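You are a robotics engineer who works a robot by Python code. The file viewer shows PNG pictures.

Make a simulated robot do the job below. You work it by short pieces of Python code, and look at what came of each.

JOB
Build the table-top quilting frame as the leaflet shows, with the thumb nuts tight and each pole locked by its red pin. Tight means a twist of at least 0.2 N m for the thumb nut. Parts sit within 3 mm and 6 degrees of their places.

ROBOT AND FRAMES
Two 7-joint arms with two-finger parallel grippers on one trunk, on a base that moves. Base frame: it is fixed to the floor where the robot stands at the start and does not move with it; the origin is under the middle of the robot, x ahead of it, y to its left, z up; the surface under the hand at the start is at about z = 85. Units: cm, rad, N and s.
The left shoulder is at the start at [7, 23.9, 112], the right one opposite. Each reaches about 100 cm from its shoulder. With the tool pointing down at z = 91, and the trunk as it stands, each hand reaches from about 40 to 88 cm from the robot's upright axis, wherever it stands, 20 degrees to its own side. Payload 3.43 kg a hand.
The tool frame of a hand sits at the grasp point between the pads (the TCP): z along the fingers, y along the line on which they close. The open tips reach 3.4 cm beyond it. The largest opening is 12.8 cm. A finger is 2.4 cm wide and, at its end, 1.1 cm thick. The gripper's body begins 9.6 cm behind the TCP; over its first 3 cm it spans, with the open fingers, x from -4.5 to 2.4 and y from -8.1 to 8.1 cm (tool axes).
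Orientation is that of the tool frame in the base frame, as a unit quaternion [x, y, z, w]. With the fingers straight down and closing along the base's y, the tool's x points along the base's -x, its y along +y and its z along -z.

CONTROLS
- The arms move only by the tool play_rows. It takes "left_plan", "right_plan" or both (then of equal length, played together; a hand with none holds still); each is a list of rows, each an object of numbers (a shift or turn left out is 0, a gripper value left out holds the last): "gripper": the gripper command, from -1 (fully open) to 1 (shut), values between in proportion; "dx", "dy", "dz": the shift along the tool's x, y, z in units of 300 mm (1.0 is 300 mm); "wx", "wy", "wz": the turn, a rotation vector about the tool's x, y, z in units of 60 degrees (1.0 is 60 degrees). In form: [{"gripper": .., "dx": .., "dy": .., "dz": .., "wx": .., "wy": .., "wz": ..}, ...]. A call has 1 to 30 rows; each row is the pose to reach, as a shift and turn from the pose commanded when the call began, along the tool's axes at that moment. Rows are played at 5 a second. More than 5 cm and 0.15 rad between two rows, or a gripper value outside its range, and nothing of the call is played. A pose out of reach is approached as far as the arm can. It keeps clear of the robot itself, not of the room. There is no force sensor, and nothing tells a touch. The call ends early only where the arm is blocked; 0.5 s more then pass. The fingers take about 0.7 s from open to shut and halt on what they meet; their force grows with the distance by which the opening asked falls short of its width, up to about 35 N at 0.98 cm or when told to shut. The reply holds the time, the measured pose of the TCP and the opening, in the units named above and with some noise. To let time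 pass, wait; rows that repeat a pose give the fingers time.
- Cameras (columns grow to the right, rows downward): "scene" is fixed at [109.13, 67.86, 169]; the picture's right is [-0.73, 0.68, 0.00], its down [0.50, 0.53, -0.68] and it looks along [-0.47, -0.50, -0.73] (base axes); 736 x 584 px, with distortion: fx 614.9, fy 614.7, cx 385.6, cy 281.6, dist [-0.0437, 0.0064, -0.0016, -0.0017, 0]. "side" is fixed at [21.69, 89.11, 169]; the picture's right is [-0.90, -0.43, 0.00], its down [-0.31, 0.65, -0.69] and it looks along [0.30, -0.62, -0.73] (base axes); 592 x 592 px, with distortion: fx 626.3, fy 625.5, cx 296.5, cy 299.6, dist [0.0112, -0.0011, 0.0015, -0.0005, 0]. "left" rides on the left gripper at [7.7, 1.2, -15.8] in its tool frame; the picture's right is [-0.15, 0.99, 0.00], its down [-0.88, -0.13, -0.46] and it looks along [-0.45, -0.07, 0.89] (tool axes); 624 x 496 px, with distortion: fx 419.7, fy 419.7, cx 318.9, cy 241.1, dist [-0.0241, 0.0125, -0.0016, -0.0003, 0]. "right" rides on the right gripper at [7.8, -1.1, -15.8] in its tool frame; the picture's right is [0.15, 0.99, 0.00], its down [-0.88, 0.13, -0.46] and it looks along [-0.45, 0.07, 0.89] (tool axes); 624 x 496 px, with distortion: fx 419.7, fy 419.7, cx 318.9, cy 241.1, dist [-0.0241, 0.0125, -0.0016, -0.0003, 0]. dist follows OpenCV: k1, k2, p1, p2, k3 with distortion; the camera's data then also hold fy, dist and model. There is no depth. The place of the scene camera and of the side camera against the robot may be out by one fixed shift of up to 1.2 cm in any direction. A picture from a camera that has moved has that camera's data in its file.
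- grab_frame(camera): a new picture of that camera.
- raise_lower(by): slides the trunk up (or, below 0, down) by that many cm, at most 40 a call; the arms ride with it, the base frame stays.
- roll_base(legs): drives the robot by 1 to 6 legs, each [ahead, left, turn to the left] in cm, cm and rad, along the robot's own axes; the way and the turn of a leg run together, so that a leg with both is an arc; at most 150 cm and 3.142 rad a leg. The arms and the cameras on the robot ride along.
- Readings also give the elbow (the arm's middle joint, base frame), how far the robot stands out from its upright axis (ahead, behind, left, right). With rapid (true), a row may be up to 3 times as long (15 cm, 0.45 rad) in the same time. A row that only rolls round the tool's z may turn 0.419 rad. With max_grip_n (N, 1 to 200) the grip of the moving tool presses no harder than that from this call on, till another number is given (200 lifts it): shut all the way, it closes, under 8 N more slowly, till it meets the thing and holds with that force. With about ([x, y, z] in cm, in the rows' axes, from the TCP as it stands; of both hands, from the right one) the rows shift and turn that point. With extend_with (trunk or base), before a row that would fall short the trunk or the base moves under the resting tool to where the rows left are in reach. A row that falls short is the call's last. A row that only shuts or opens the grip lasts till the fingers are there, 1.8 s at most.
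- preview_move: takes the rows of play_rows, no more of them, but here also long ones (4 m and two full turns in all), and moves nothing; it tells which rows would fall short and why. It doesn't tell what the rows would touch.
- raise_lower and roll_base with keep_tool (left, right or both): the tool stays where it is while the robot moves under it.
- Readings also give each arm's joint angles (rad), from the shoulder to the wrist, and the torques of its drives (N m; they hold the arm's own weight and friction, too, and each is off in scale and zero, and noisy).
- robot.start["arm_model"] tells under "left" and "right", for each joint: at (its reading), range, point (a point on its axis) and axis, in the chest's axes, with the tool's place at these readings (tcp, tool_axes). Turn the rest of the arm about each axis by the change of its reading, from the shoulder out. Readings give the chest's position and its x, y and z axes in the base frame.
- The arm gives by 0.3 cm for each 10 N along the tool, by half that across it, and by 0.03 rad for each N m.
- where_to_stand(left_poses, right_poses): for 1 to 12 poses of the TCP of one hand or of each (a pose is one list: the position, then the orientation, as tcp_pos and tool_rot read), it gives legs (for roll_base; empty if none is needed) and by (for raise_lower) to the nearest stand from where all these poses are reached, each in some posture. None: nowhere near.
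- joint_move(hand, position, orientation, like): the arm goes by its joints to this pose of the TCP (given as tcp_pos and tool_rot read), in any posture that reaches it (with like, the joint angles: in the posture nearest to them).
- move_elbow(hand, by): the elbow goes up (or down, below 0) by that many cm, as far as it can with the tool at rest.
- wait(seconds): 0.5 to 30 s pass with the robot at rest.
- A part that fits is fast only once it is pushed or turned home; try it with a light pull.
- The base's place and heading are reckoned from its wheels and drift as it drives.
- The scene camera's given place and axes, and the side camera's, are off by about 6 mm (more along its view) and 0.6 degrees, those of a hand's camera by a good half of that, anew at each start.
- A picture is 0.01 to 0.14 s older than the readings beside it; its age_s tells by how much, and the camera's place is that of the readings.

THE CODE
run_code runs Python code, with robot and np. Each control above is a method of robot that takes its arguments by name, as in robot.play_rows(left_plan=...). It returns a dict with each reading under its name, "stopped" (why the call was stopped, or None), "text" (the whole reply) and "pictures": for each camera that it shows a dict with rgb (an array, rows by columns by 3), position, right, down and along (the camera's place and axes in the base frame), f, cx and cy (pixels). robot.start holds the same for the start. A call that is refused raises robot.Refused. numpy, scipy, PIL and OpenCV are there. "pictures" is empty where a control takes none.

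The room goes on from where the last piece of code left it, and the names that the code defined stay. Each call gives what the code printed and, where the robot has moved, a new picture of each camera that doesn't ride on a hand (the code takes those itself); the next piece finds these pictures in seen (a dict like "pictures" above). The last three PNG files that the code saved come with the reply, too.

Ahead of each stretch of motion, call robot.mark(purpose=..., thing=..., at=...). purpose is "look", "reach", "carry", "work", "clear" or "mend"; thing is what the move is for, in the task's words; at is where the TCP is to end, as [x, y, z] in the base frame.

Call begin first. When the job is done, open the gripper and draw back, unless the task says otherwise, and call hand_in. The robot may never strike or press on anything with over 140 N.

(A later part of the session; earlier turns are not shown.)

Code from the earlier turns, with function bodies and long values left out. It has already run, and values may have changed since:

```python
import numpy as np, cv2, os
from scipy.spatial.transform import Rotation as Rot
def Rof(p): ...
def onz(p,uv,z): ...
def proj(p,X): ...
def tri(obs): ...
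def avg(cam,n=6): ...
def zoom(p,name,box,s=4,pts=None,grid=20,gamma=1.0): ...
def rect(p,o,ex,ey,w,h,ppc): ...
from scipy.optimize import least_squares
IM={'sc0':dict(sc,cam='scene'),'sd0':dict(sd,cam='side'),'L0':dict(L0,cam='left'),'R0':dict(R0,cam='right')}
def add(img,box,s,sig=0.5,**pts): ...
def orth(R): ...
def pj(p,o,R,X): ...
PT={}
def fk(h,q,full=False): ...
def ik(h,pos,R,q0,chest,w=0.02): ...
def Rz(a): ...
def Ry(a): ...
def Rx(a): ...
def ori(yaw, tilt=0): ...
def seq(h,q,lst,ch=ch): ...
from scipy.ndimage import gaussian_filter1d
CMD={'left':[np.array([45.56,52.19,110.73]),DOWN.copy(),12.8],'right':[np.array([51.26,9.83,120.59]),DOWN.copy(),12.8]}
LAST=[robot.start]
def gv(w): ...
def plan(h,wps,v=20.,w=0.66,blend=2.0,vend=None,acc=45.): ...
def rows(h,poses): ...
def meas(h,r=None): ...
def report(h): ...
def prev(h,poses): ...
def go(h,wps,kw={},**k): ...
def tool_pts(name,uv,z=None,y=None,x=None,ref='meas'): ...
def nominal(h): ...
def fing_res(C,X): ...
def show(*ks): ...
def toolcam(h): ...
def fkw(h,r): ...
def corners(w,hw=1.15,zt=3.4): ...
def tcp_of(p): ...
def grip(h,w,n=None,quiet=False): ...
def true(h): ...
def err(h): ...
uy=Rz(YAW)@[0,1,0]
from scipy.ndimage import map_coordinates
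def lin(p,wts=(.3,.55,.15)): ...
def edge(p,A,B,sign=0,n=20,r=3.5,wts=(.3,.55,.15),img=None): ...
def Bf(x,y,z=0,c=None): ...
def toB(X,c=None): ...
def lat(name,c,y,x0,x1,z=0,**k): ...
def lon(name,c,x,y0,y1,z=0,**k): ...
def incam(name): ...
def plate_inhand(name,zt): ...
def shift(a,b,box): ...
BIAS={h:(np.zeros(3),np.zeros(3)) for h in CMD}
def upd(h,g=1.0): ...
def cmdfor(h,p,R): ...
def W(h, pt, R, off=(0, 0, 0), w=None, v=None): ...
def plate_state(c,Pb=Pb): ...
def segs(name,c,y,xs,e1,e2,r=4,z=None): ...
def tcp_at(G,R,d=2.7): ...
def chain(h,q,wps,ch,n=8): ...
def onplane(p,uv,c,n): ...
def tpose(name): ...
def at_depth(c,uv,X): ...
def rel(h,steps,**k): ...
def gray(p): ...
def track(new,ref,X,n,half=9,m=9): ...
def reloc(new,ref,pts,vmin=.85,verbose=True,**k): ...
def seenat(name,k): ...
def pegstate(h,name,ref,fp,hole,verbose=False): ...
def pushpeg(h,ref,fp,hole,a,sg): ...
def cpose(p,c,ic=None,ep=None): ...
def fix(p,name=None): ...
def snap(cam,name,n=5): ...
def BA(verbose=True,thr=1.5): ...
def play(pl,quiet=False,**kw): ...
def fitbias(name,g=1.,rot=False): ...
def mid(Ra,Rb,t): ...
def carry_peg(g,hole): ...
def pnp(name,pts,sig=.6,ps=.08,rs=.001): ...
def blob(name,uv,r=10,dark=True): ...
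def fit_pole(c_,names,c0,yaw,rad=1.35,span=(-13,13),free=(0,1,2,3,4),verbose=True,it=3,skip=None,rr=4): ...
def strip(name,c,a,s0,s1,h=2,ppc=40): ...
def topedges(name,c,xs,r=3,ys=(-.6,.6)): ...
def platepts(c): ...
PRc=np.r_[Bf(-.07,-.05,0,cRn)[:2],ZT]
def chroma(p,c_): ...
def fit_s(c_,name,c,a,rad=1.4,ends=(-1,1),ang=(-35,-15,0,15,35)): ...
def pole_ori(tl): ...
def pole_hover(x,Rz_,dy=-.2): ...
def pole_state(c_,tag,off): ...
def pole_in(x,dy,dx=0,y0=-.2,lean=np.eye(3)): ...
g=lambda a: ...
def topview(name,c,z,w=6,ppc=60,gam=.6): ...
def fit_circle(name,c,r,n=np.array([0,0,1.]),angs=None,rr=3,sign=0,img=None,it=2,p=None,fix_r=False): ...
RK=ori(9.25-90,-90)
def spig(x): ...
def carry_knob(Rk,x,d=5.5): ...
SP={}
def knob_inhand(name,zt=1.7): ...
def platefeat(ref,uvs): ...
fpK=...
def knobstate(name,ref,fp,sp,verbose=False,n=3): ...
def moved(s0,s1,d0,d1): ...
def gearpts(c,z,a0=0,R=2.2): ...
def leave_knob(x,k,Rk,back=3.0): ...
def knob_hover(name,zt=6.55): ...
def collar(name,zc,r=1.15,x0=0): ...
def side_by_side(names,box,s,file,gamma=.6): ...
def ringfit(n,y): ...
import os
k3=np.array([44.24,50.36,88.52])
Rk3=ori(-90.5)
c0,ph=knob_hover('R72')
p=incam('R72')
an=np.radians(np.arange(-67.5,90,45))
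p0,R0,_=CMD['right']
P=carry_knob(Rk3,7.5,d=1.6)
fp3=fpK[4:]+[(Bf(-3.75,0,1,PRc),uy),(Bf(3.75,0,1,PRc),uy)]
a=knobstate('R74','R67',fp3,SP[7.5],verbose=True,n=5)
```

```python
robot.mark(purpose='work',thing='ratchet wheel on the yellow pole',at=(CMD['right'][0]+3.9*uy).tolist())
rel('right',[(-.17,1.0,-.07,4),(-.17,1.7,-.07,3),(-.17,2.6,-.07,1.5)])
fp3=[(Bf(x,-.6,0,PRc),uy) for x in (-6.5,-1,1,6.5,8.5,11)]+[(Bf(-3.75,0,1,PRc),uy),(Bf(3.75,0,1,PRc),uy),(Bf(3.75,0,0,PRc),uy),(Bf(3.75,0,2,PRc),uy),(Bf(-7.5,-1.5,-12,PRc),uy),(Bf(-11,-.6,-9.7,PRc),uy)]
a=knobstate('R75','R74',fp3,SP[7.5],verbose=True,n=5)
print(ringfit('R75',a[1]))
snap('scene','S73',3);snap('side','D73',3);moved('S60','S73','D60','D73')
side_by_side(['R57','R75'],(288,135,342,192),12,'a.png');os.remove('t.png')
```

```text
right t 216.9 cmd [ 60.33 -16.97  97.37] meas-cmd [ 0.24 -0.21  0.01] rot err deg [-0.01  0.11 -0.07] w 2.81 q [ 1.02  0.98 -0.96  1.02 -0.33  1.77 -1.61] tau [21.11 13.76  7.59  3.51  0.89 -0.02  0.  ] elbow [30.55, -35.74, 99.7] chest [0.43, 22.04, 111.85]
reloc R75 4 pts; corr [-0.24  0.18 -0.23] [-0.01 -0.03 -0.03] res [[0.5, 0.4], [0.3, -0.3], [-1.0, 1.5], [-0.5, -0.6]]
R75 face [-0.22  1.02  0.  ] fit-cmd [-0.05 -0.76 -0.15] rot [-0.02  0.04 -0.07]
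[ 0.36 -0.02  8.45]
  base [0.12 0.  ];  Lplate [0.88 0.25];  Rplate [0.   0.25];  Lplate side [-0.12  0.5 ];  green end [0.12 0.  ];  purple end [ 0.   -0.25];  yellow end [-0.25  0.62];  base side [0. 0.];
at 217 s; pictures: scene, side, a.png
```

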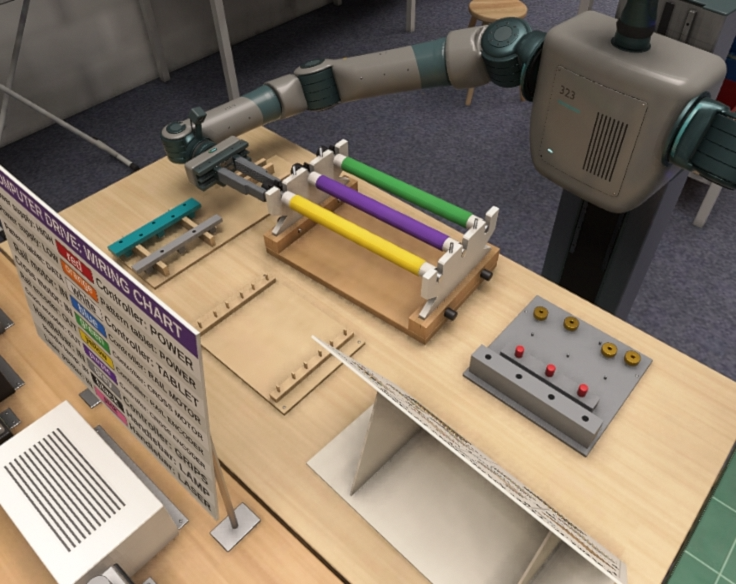

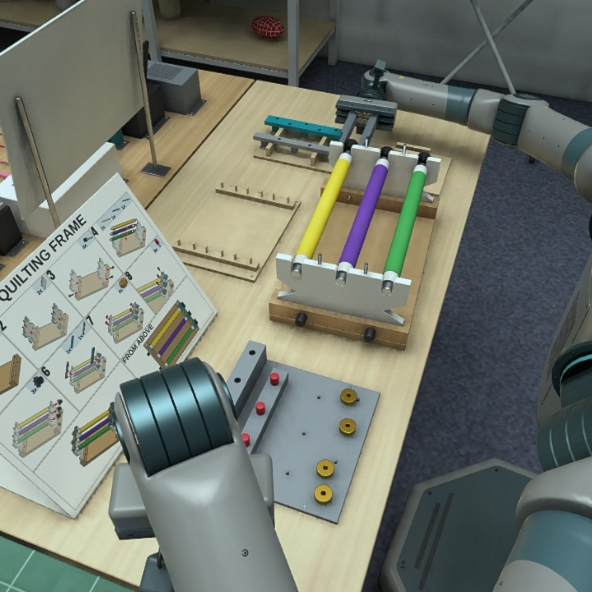

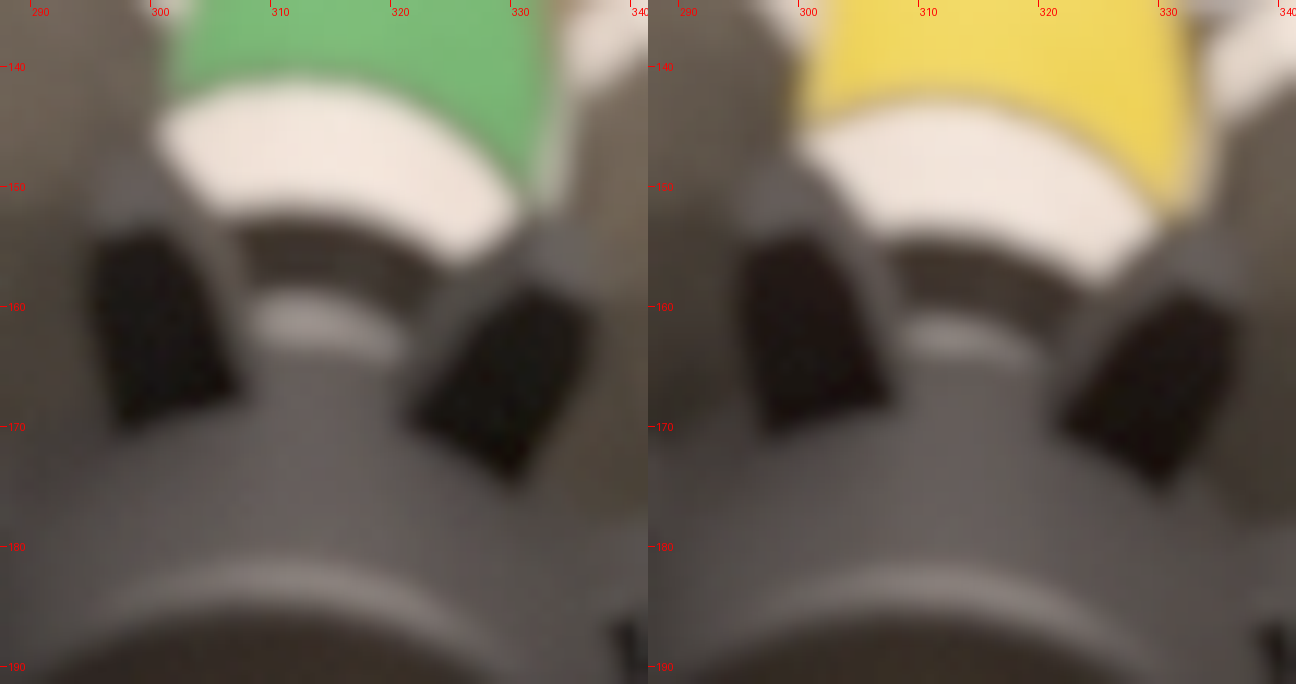

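```python
rel('right',[(0,.8,0,2.5),(0,1.55,0,1.3)])
snap('right','R76',3)
snap('scene','S74',3);snap('side','D74',3);moved('S60','S74','D60','D74')
side_by_side(['R63','R76'],(288,135,342,192),12,'a.png');os.remove('t.png')
```

```text
right t 218.1 cmd [ 60.07 -15.44  97.37] meas-cmd [ 0.27 -0.7   0.08] rot err deg [ 0.11  0.01 -0.07] w 2.81 q [ 1.01  0.99 -0.96  1.06 -0.33  1.74 -1.61] tau [19.84  9.13  6.8   5.73  0.53 -0.17  0.05] elbow [30.15, -36.03, 99.71] chest [0.39, 21.93, 111.77]
  base [0.25 0.12];  Lplate [1.62 0.62];  Rplate [0.62 0.62];  Lplate side [-0.38  1.12];  green end [-0.12  0.75];  purple end [-0.12  0.5 ];  yellow end [-0.88  1.  ];  base side [0.   0.12];
at 218 s; pictures: scene, side, a.png
```

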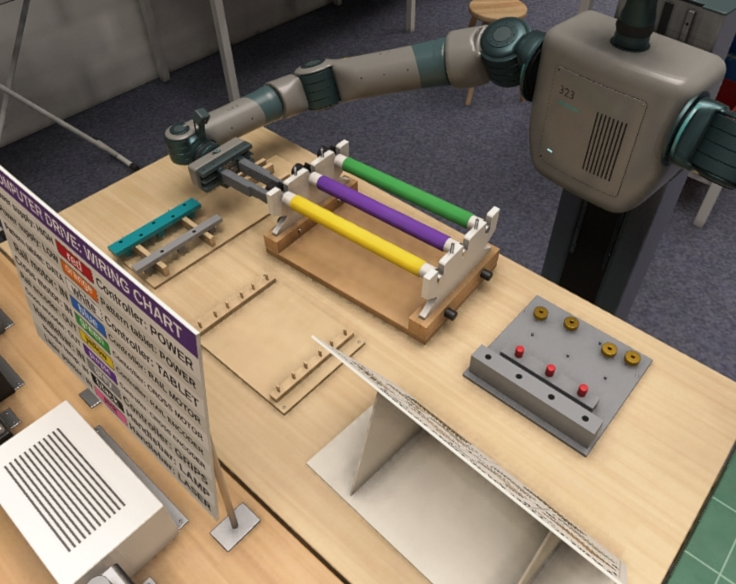

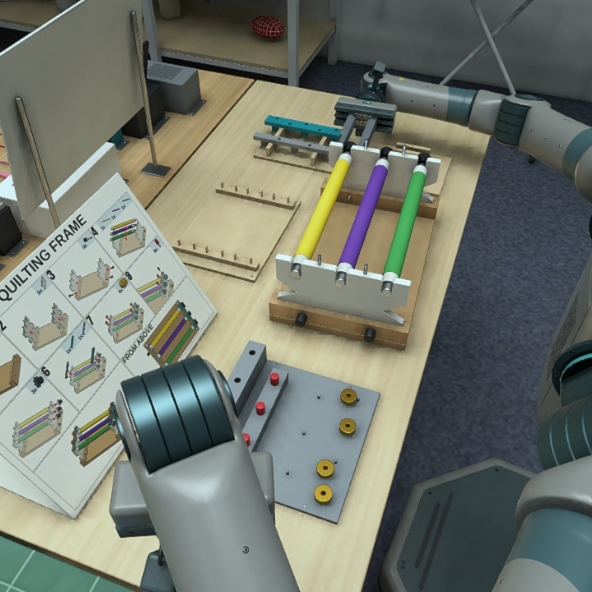

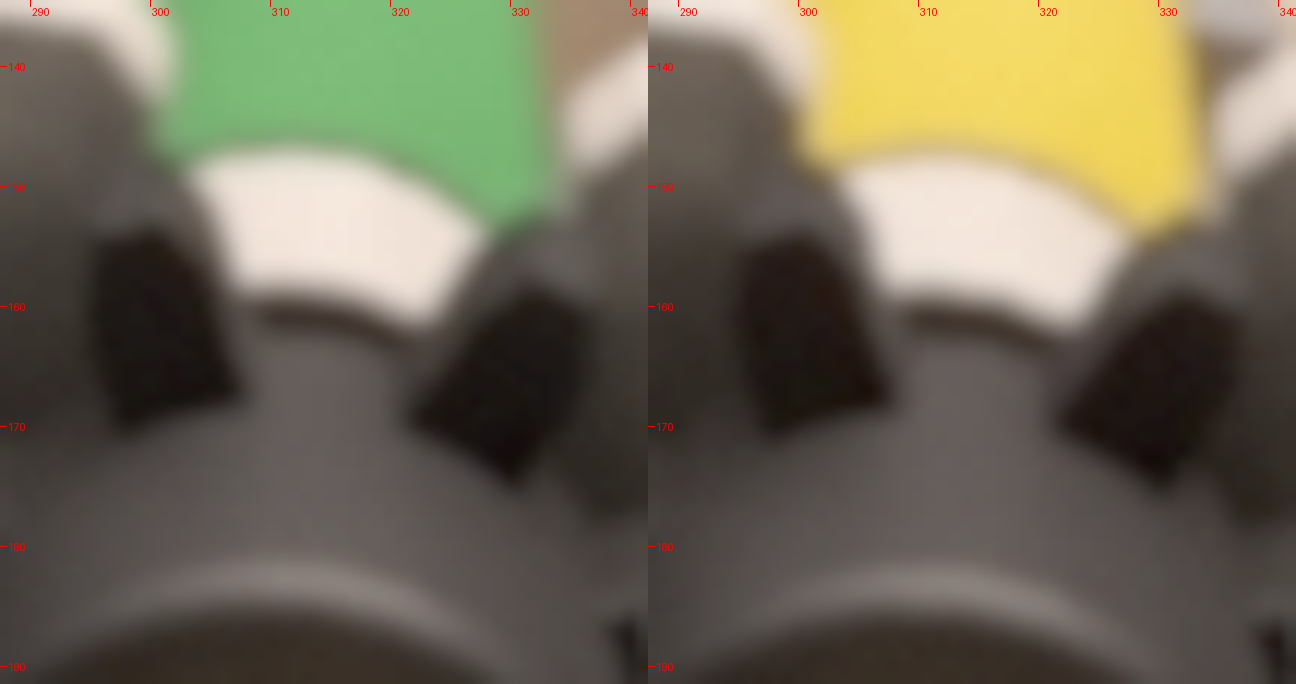

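```python
def gapprof(n):
    p=incam(n);G=lin(p)**.5
    s=np.arange(150,176,.1);out=[]
    for u in (311,312,313,314,315):
        g=map_coordinates(G,[s+(u-313)*.13,np.full_like(s,u)],order=3);out.append(g)
    g=np.mean(out,0);d=gaussian_filter1d(g,3,order=1)
    i=np.argmin(d);j=i+np.argmin(g[i:i+45]);return round(s[i],2),round(s[j],2),round(g[j],3)
for n in ['R59','R60','R62','R63','R64','R70','R71','R76']:
    print(n,gapprof(n),shift('R63',n,(293,156,309,174))[0],shift('R63',n,(320,160,338,179))[0],shift('R63',n,(282,215,338,245))[0])
```

```text
R59 (np.float64(158.3), np.float64(161.0), np.float64(0.06)) [-0.12 -0.12] [0. 0.] [0.12 0.  ]
R60 (np.float64(158.1), np.float64(160.8), np.float64(0.059)) [-0.12 -0.12] [ 0.12 -0.25] [0. 0.]
R62 (np.float64(158.4), np.float64(161.1), np.float64(0.062)) [-0.12  0.  ] [0. 0.] [0. 0.]
R63 (np.float64(158.4), np.float64(161.1), np.float64(0.063)) [0. 0.] [0. 0.] [0. 0.]
R64 (np.float64(158.4), np.float64(161.1), np.float64(0.062)) [0. 0.] [0. 0.] [ 0.   -0.12]
R70 (np.float64(160.5), np.float64(163.3), np.float64(0.066)) [0.   2.12] [0.12 2.25] [-0.38  2.  ]
R71 (np.float64(160.6), np.float64(163.3), np.float64(0.064)) [0.   2.12] [0.12 2.25] [-0.38  2.  ]
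R76 (np.float64(158.8), np.float64(161.5), np.float64(0.064)) [-0.12  0.38] [0.12 0.38] [-0.12  0.38]
at 218 s; pictures: none, as the robot has not moved
```

```python
rel('right',[(0,-1.25,0,2.2)])
snap('right','R77',3)
snap('scene','S75',3);snap('side','D75',3);moved('S60','S75','D60','D75')
print(gapprof('R77'),'collar',shift('R76','R77',(303,144,325,160)))
```

```text
right t 219.1 cmd [ 60.28 -16.68  97.37] meas-cmd [0.29 0.04 0.02] rot err deg [ 0.05  0.06 -0.01] w 2.81 q [ 1.02  0.98 -0.95  1.03 -0.33  1.76 -1.61] tau [20.31 14.15  7.95  1.14  0.78 -0.12 -0.08] elbow [30.59, -35.78, 99.75] chest [0.26, 22.11, 111.74]
  base [0. 0.];  Lplate [-0.12 -0.12];  Rplate [-0.5   0.12];  Lplate side [ 0.12 -0.38];  green end [ 0.25 -0.5 ];  purple end [ 0.25 -0.75];  yellow end [ 0.   -0.88];  base side [0. 0.];
(np.float64(158.8), np.float64(161.5), np.float64(0.062)) collar (array([0., 0.]), 0.999)
at 219 s; pictures: scene, side
```

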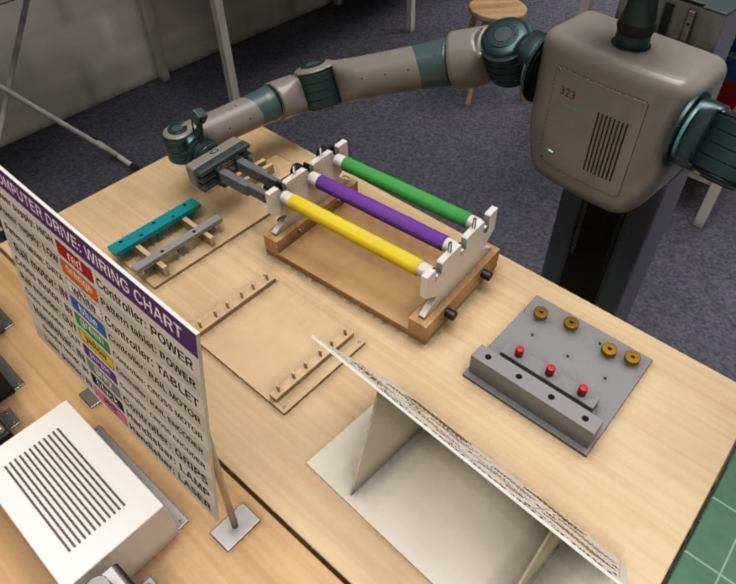

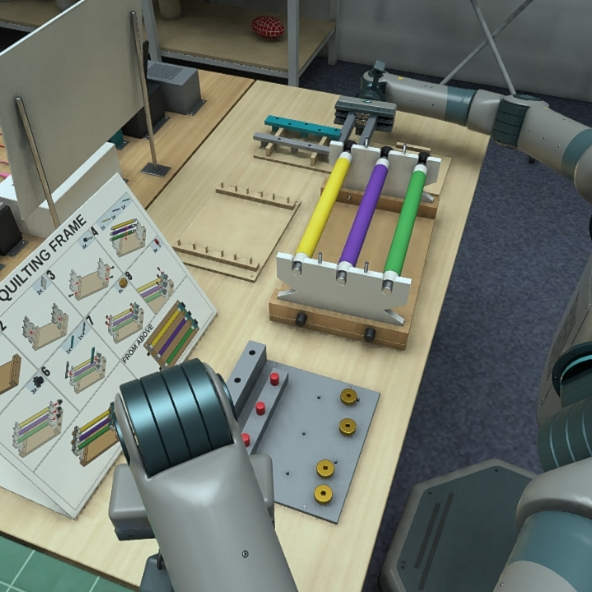

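```python
print({k:v for k,v in PT.items() if k[0] in 'tg'})
snap('scene','S75',8);snap('side','D75',8)
zoom(IM['S75'],'a.png',(100,190,235,290),9,gamma=.8)
zoom(IM['D75'],'b.png',(245,105,355,175),11,gamma=.8)
ct=(PT['t2']+PT['t4'])/2
for tl in (-8,-11,-14,-17):
    R=ori(5.6-180,tl)
    for dz in (0,6):
        p=W('right',ct+[.08,-.8,dz],R,(0,0,2.3))
        r=robot.where_to_stand(right_poses=[list(p[0])+list(Rot.from_matrix(p[1]).as_quat())])
        print(tl,dz,p[0],{k:r[k] for k in r if k in('legs','by')})
print(ori(5.6-180,-14))
```

```text
{'t1': array([ 85.51, -31.  ,  89.06]), 't2': array([ 81.64, -30.06,  89.07]), 't3': array([ 78.03, -31.75,  89.01]), 't4': array([ 74.16, -30.88,  88.96]), 'g1': array([ 80.94, -23.09,  89.04]), 'g2': array([ 73.47, -23.88,  88.97]), 'gE': array([74.45, 23.46, 88.61]), 'trNm': array([35.16, 31.27, 85.42]), 'trNp': array([32.87, 54.02, 85.29]), 'trFp': array([56.09, 56.31, 85.34]), 't5': array([ 70.53, -32.49,  89.  ]), 'gT': array([ 78.28, -13.82,  88.38]), 'trFm': array([58.41, 33.67, 85.34])}
-8 0 [ 77.41 -30.5   91.38] {'legs': [[15.0, 0.0, 0.0]], 'by': 0.0}
-8 6 [ 77.41 -30.5   97.38] {'legs': [[15.0, 0.0, 0.0]], 'by': 0.0}
-11 0 [ 77.29 -30.51  91.36] {'legs': [[15.0, 0.0, 0.0]], 'by': 0.0}
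-11 6 [ 77.29 -30.51  97.36] {'legs': [[15.0, 0.0, 0.0]], 'by': 0.0}
-14 0 [ 77.18 -30.53  91.34] {'legs': [[7.5, -7.5, 0.0]], 'by': 0.0}
-14 6 [ 77.18 -30.53  97.34] {'legs': [[7.5, -7.5, 0.0]], 'by': 0.0}
-17 0 [ 77.06 -30.54  91.3 ] {'legs': [[7.5, -7.5, 0.0]], 'by': 0.0}
-17 6 [ 77.06 -30.54  97.3 ] {'legs': [[7.5, -7.5, 0.0]], 'by': 0.0}
[[ 0.97  0.1   0.24]
 [ 0.09 -1.    0.02]
 [ 0.24  0.   -0.97]]
at 219 s; pictures: scene, side, a.png, b.png
```

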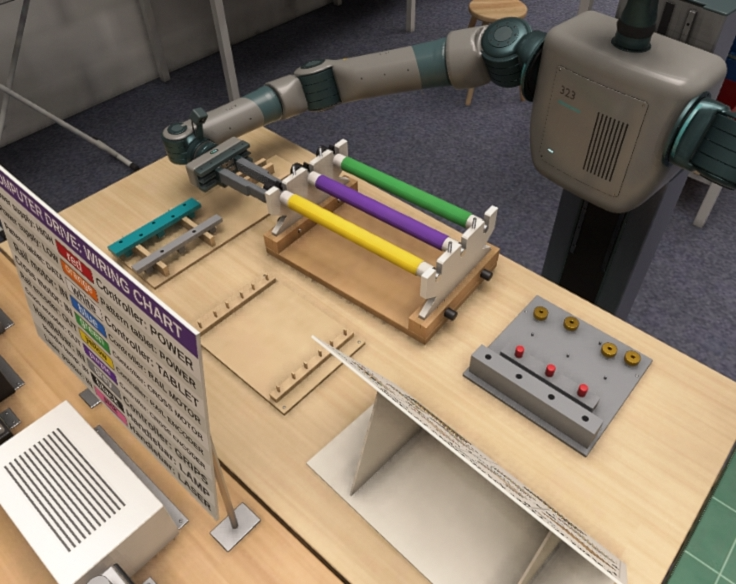

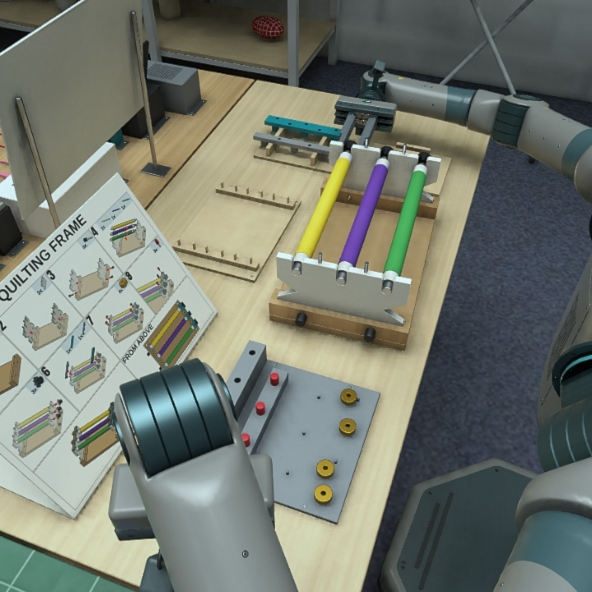

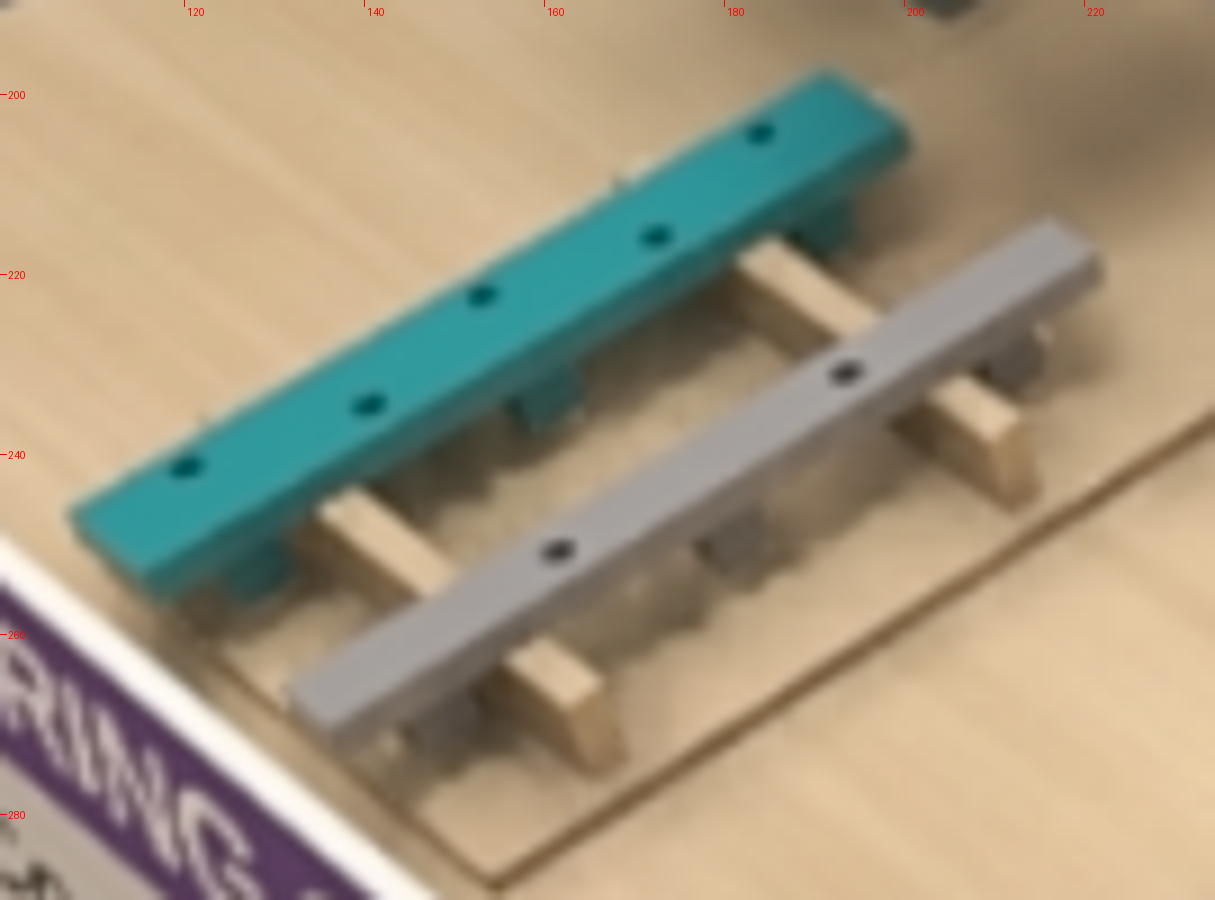

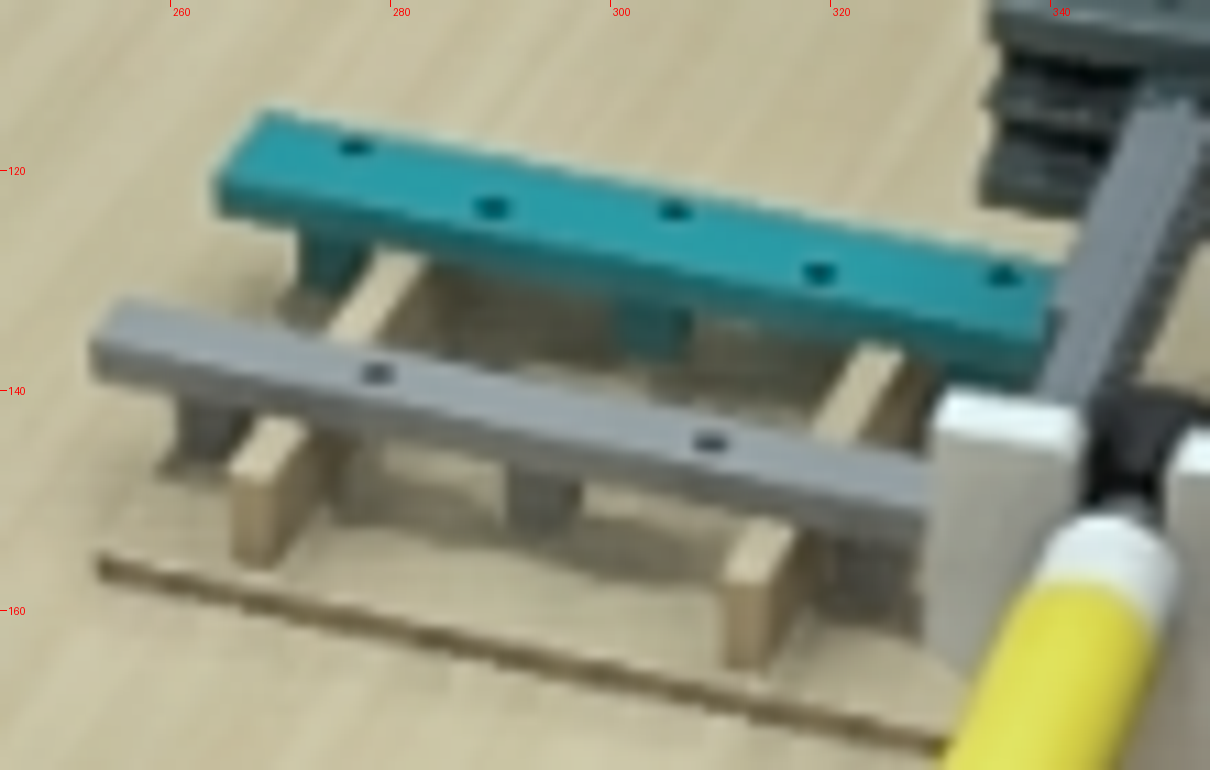

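```python
ch=np.array([.35,22.1,111.9]);q=np.array(LAST[0]['right_joint angles'])
Kf=np.array([.05,.02,4.85])
ctc=ct+np.array([.08,-.8,0])
for tl in (-12,-16,-20,-24):
    R=ori(5.6-180,tl)
    wps=[(CMD['right'][0]-2.6*uy,RK),(CMD['right'][0]-3*uy+[1,0,5],mid(RK,R,.15)),(np.array([70,-27,103.]),mid(RK,R,.65)),(W('right',ctc+[0,0,6],R,(0,0,2.3))[0],R),(W('right',ctc,R,(0,0,2.3))[0],R)]
    print('tilt',tl)
    chain('right',q,[('p%d'%i,p,R_) for i,(p,R_) in enumerate([(CMD['right'][0],RK)]+wps)],ch)
    print(robot.preview_move(right_plan=rows('right',[(p,R_,4.5) for p,R_ in wps]))['text'][:400])
# cap thickness and widths from the fixed cameras
for n,nm,pts in [('S75','teal',[(107.2,247.3),(115.3,253.8),(117.2,256.8),(199.6,203.2),(191.4,197.3)]),('S75','grey',[(131.6,267.2),(136,270.7),(220.8,217.5),(216,213.8)]),('D75','teal',[(264,120.5),(268.6,114.5)]),('D75','grey',[(252.6,135.3),(255.5,131.5)])]:
    print(n,nm,onz(fix(n),np.array(pts),89.02).round(2).tolist())
```

```text
tilt -12
p0       worst 0.00 [ 1.13  1.   -1.19  1.02 -0.22  1.74 -1.69] elbow [ 31. -36. 102.] wrist [ 64. -40.  97.]
p1       worst 0.00 [ 1.23  0.99 -1.38  0.9  -0.14  1.82 -1.76] elbow [ 32. -36. 104.] wrist [ 64. -43.  97.]
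p2       worst 0.00 [ 1.37  1.14 -1.41  1.15 -0.23  1.53 -1.47] elbow [ 27. -40. 108.] wrist [ 61. -43. 106.]
p3       worst 0.00 [ 1.72  1.12 -1.55  1.21 -1.01  1.3  -0.49] elbow [ 28. -39. 115.] wrist [ 62. -40. 121.]
p4       worst 0.00 [ 1.75  0.8  -1.7   0.89 -1.47  1.44 -0.01] elbow [ 39. -31. 117.] wrist [ 72. -31. 120.]
p5       worst 0.00 [ 1.64  0.82 -1.65  0.92 -1.52  1.37  0.  ] elbow [ 39. -31. 114.] wrist [ 72. -31. 114.]
every row is in reach
tilt -16
p0       worst 0.00 [ 1.13  1.   -1.19  1.02 -0.22  1.74 -1.69] elbow [ 31. -36. 102.] wrist [ 64. -40.  97.]
p1       worst 0.00 [ 1.23  0.99 -1.38  0.9  -0.14  1.82 -1.76] elbow [ 32. -36. 104.] wrist [ 64. -43.  97.]
p2       worst 0.00 [ 1.37  1.14 -1.41  1.15 -0.23  1.53 -1.48] elbow [ 27. -40. 108.] wrist [ 61. -43. 106.]
p3       worst 0.00 [ 1.7   1.15 -1.53  1.25 -1.01  1.25 -0.5 ] elbow [ 27. -40. 115.] wrist [ 61. -40. 120.]
p4       worst 0.00 [ 1.74  0.86 -1.66  1.   -1.51  1.38  0.04] elbow [ 37. -32. 117.] wrist [ 71. -31. 120.]
p5       worst 0.00 [ 1.62  0.88 -1.61  1.03 -1.56  1.31  0.05] elbow [ 37. -33. 113.] wrist [ 71. -31. 114.]
every row is in reach
tilt -20
p0       worst 0.00 [ 1.13  1.   -1.19  1.02 -0.22  1.74 -1.69] elbow [ 31. -36. 102.] wrist [ 64. -40.  97.]
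p1       worst 0.00 [ 1.23  0.99 -1.38  0.9  -0.14  1.82 -1.76] elbow [ 32. -36. 104.] wrist [ 64. -43.  97.]
p2       worst 0.00 [ 1.36  1.15 -1.4   1.15 -0.22  1.52 -1.49] elbow [ 27. -40. 108.] wrist [ 61. -43. 106.]
p3       worst 0.00 [ 1.68  1.18 -1.51  1.28 -1.01  1.19 -0.51] elbow [ 26. -40. 114.] wrist [ 60. -40. 120.]
p4       worst 0.00 [ 1.71  0.91 -1.62  1.09 -1.55  1.32  0.08] elbow [ 35. -34. 116.] wrist [ 69. -31. 119.]
p5       worst 0.00 [ 1.59  0.93 -1.57  1.12 -1.6   1.25  0.1 ] elbow [ 35. -34. 113.] wrist [ 69. -31. 113.]
every row is in reach
tilt -24
p0       worst 0.00 [ 1.13  1.   -1.19  1.02 -0.22  1.74 -1.69] elbow [ 31. -36. 102.] wrist [ 64. -40.  97.]
p1       worst 0.00 [ 1.23  0.99 -1.38  0.9  -0.14  1.82 -1.76] elbow [ 32. -36. 104.] wrist [ 64. -43.  97.]
p2       worst 0.00 [ 1.35  1.15 -1.39  1.16 -0.22  1.51 -1.49] elbow [ 27. -40. 108.] wrist [ 61. -43. 106.]
p3       worst 0.00 [ 1.65  1.2  -1.49  1.32 -1.    1.14 -0.52] elbow [ 25. -41. 114.] wrist [ 59. -40. 119.]
p4       worst 0.00 [ 1.69  0.96 -1.58  1.18 -1.59  1.26  0.12] elbow [ 34. -35. 115.] wrist [ 67. -31. 119.]
p5       worst 0.00 [ 1.56  0.98 -1.53  1.2  -1.64  1.19  0.13] elbow [ 34. -36. 112.] wrist [ 67. -31. 113.]
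every row is in reach
S75 teal [[88.11, -31.19, 89.02], [87.8, -28.4, 89.02], [87.92, -27.38, 89.02], [68.01, -30.54, 89.02], [68.22, -33.43, 89.02]]
S75 grey [[87.25, -22.9, 89.02], [87.09, -21.49, 89.02], [67.33, -23.61, 89.02], [67.4, -25.27, 89.02]]
D75 teal [[87.71, -28.55, 89.02], [87.99, -31.49, 89.02]]
D75 grey [[87.04, -21.58, 89.02], [87.21, -23.32, 89.02]]
at 219 s; pictures: scene, side
```

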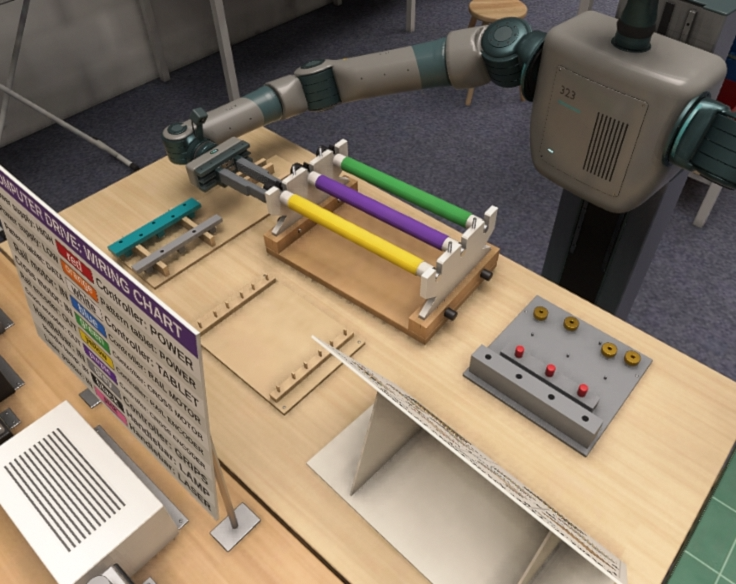

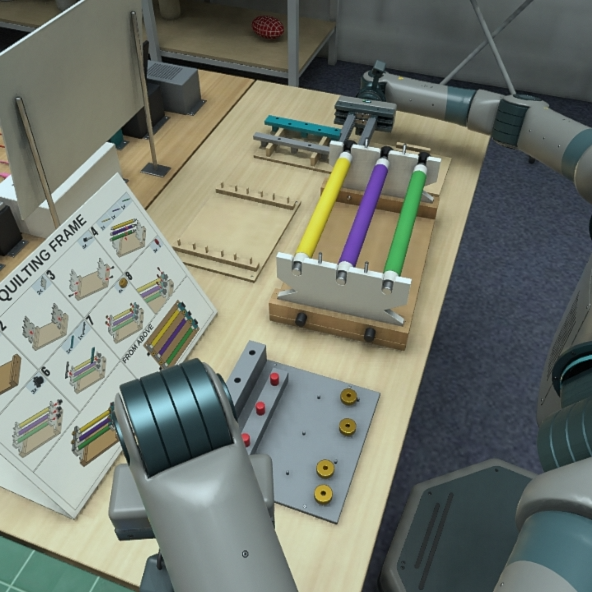

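```python
Ct=np.array([0,0,2.2]);RT=ori(5.7-180,-14)
ctc=ct+np.array([.06,-.62,0])
robot.mark(purpose='clear',thing='ratchet wheel on the yellow pole',at=(CMD['right'][0]-3*uy).tolist())
rel('right',[(0,.42,0,2)],kw=dict(quiet=True))
grip('right',4.2,quiet=True)
BIAS['right']=(np.array([.2,-.5,0]),np.zeros(3))
robot.mark(purpose='reach',thing='teal cap',at=W('right',ctc,RT,Ct)[0].tolist())
p0=CMD['right'][0]
P=plan('right',[(p0-3.0*uy+[0,0,.3],None,None,8),(p0-4.2*uy+[1,0,4],mid(RK,RT,.15)),(np.array([70,-27,102.]),mid(RK,RT,.65),5.0),W('right',ctc+[0,0,7],RT,Ct),W('right',ctc+[0,0,4.5],RT,Ct,v=10)],blend=1.4)
print(np.array([p[0] for p in P]).round(1))
play({'right':P})
snap('right','R78',5)
zoom(IM['R78'],'a.png',(0,0,624,496),2,gamma=.8,pts=proj(fix('R78'),np.array([PT['t%d'%i] for i in range(1,6)]+[PT['g1'],PT['g2']])))
snap('scene','S76',3);snap('side','D76',3);moved('S60','S76','D60','D76')
```

```text
[[ 60.4 -17.5  97.5]
 [ 60.7 -18.7  97.8]
 [ 61.  -19.5  98.6]
 [ 61.5 -20.  100.1]
 [ 62.2 -20.6 101.3]
 [ 63.2 -21.5 101.5]
 [ 64.3 -22.3 101.6]
 [ 65.3 -23.2 101.6]
 [ 66.4 -24.1 101.7]
 [ 67.4 -24.9 101.8]
 [ 68.5 -25.8 101.9]
 [ 69.6 -26.6 101.9]
 [ 70.8 -27.4 101.6]
 [ 72.1 -28.1 100.9]
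 [ 73.5 -28.8 100.1]
 [ 74.8 -29.4  99.4]
 [ 76.1 -30.1  98.7]
 [ 77.  -30.5  97.9]
 [ 77.2 -30.6  96.5]
 [ 77.2 -30.6  95.6]]
right t 225.1 cmd [ 77.23 -30.64  95.65] meas-cmd [ 0.25 -0.11 -0.04] rot err deg [-0.14  0.18  0.06] w 5.01 q [ 1.64  0.85 -1.49  0.96 -1.61  1.46  0.01] tau [26.58 -0.67  8.35  0.14  0.03 -0.37 -0.08] elbow [38.1, -31.73, 114.0] chest [0.34, 21.95, 111.76]
  base [0. 0.];  Lplate [ 0.   -0.12];  Rplate [-0.25  0.12];  Lplate side [ 0.12 -0.12];  green end [ 0.12 -0.38];  purple end [ 0.25 -0.62];  yellow end [-0.12 -0.12];  base side [0. 0.];
at 225 s; pictures: scene, side, a.png
```

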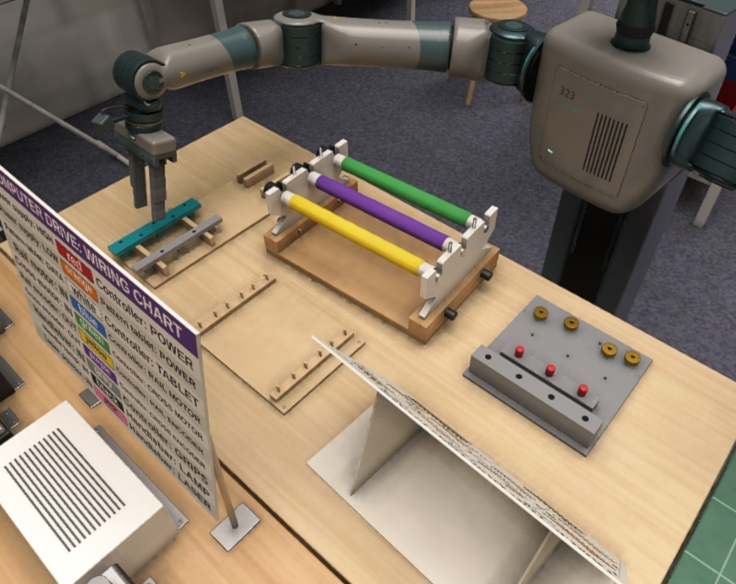

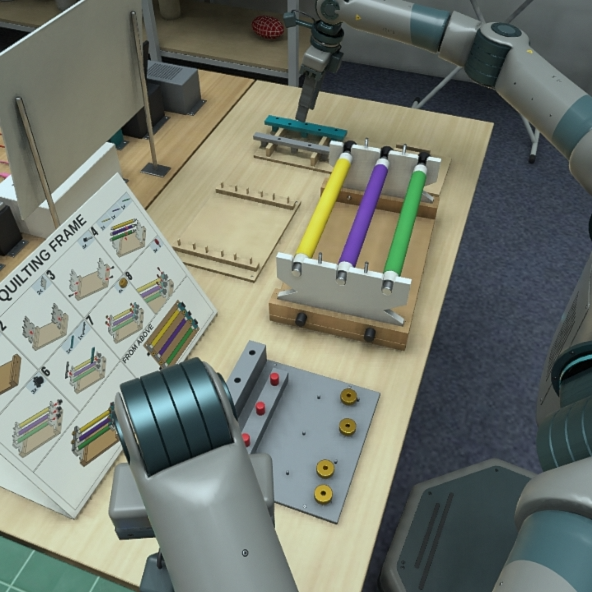

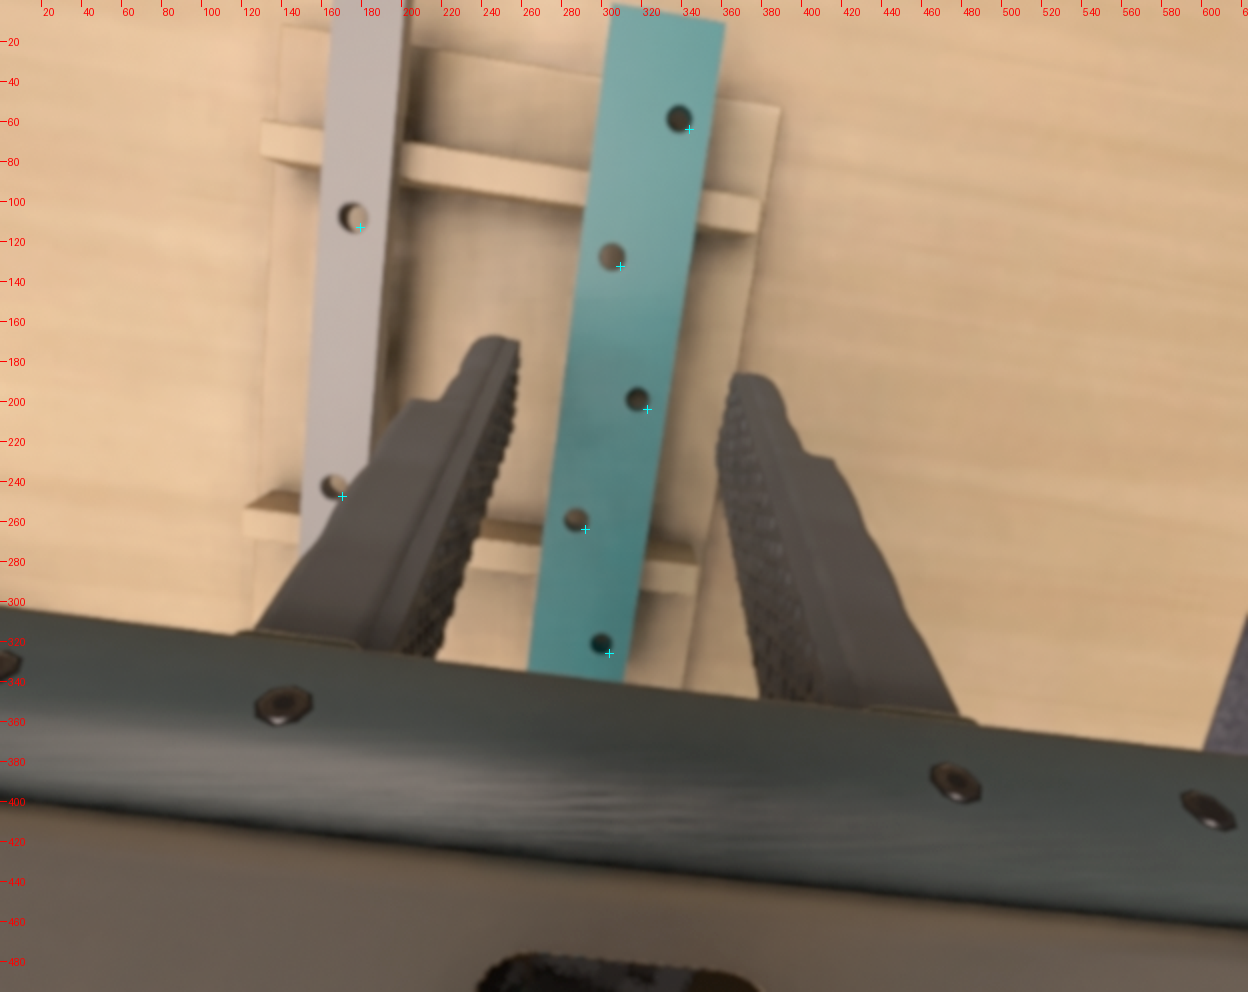

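```python
def holeuv(name,uv,X,n=np.array([0,0,1.]),r=.38,p=None,rr=2.5,img=None,angs=None,sign=0):
    p=p or fix(name);c=onplane(p,np.array([uv],float),np.array(X,float),n)[0]
    c,r_,e=fit_circle(name,c,r,n=n,p=p,rr=rr,it=3,sign=sign,img=img,angs=angs);return proj(p,c[None])[0],r_,e
IMG=IM['R78']['rgb'].astype(float)
G=IMG[...,1]+IMG[...,2]-2*IMG[...,0]*.5
U={}
for k,uv in dict(t1=(339,58.5),t2=(305.5,127),t3=(318,198.5),t4=(287.5,259),t5=(300,321)).items():
    U[k],r,e=holeuv('R78',uv,PT[k],img=G,sign=1);print(k,U[k],r,e)
for k,uv in dict(g1=(176,108),g2=(166,242.5)).items():
    U[k]=np.array(uv)
def capmodel(c,yaw,off=1.3):
    ex=np.array([np.cos(yaw),np.sin(yaw),0]);ey=np.array([-np.sin(yaw),np.cos(yaw),0])
    return np.array([c+a*ex+b*ey for a,b in [(7.5,-off),(3.75,0),(0,-off),(-3.75,0),(-7.5,-off)]])
p=fix('R78');UU=np.array([U['t%d'%i] for i in range(1,6)])
so=least_squares(lambda x:(proj(p,capmodel(x[:3],x[3],x[4]))-UU).ravel(),np.r_[ct,.1,1.3]);print(so.x,np.degrees(so.x[3]),so.fun.round(2))
cS,yS=so.x[:3],so.x[3]
t=tpose('R78');print('tool',t[0],'fit-cmd',t[0]-CMD['right'][0])
ex=np.array([np.cos(yS),np.sin(yS),0]);ey=np.array([-np.sin(yS),np.cos(yS),0])
for b in (.8,-2.05):
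    E=edge(p,cS+8.5*ex+b*ey,cS-6.5*ex+b*ey,n=12,r=4,img=G);X=onz(p,E,cS[2])-cS;print(b,(X@ey).round(2))
print('cap in tool',t[1].T@(cS-.62*ey-t[0]),t[1].T@ex)
print(onz(p,np.array([U['g1'],U['g2']]),cS[2]),'map shift',cS-ct)
```

```text
t1 [339.18  58.98] 0.329 0.001
t2 [305.54 128.06] 0.36 0.0
t3 [318.28 199.33] 0.327 0.005
t4 [287.68 259.61] 0.353 0.0
t5 [300.26 321.4 ] 0.323 0.0
[ 78.11 -30.17  88.99   0.1    1.26] 5.737572867177087 [-0.07  0.1   0.05 -0.07  0.08 -0.11 -0.04  0.01 -0.02  0.08]
tool [ 77.67 -30.89  95.6 ] fit-cmd [ 0.43 -0.25 -0.05]
0.8 [0.89 0.9  0.9  0.91 0.9  0.88 0.84 0.81 0.85 0.9  0.89 0.9 ]
-2.05 [-2.12 -2.12 -2.12 -2.13 -2.12 -2.11 -2.12 -2.11 -2.11 -2.13 -2.11 -2.12]
cap in tool [-1.1  -0.05  6.53] [0.97 0.   0.24]
[[ 81.15 -22.84  88.99]
 [ 73.73 -23.55  88.99]] map shift [ 0.21  0.3  -0.02]
at 225 s; pictures: none, as the robot has not moved
```

```python
p0,R0,_=CMD['right']
d=R0@np.array([-1.1,-.05,4.33]);print(d)
go('right',[(p0+d*.55,None,4.6,8),(p0+d,None,4.2,5)],blend=.5,kw=dict(quiet=True))
grip('right',0)
snap('right','R79',5)
zoom(IM['R79'],'a.png',(0,0,624,496),2,gamma=.8)
```

```text
[-0.02  0.05 -4.47]
right t 227.5 cmd [ 77.21 -30.6   91.18] meas-cmd [ 0.29 -0.03 -0.  ] rot err deg [-0.03  0.2   0.07] w 2.89 q [ 1.6   0.86 -1.54  0.97 -1.59  1.38  0.02] tau [26.84  0.4   8.47  0.28  0.02 -0.32 -0.02] elbow [38.04, -32.05, 112.91] chest [0.38, 21.99, 111.53]
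at 228 s; pictures: scene, side, a.png
```

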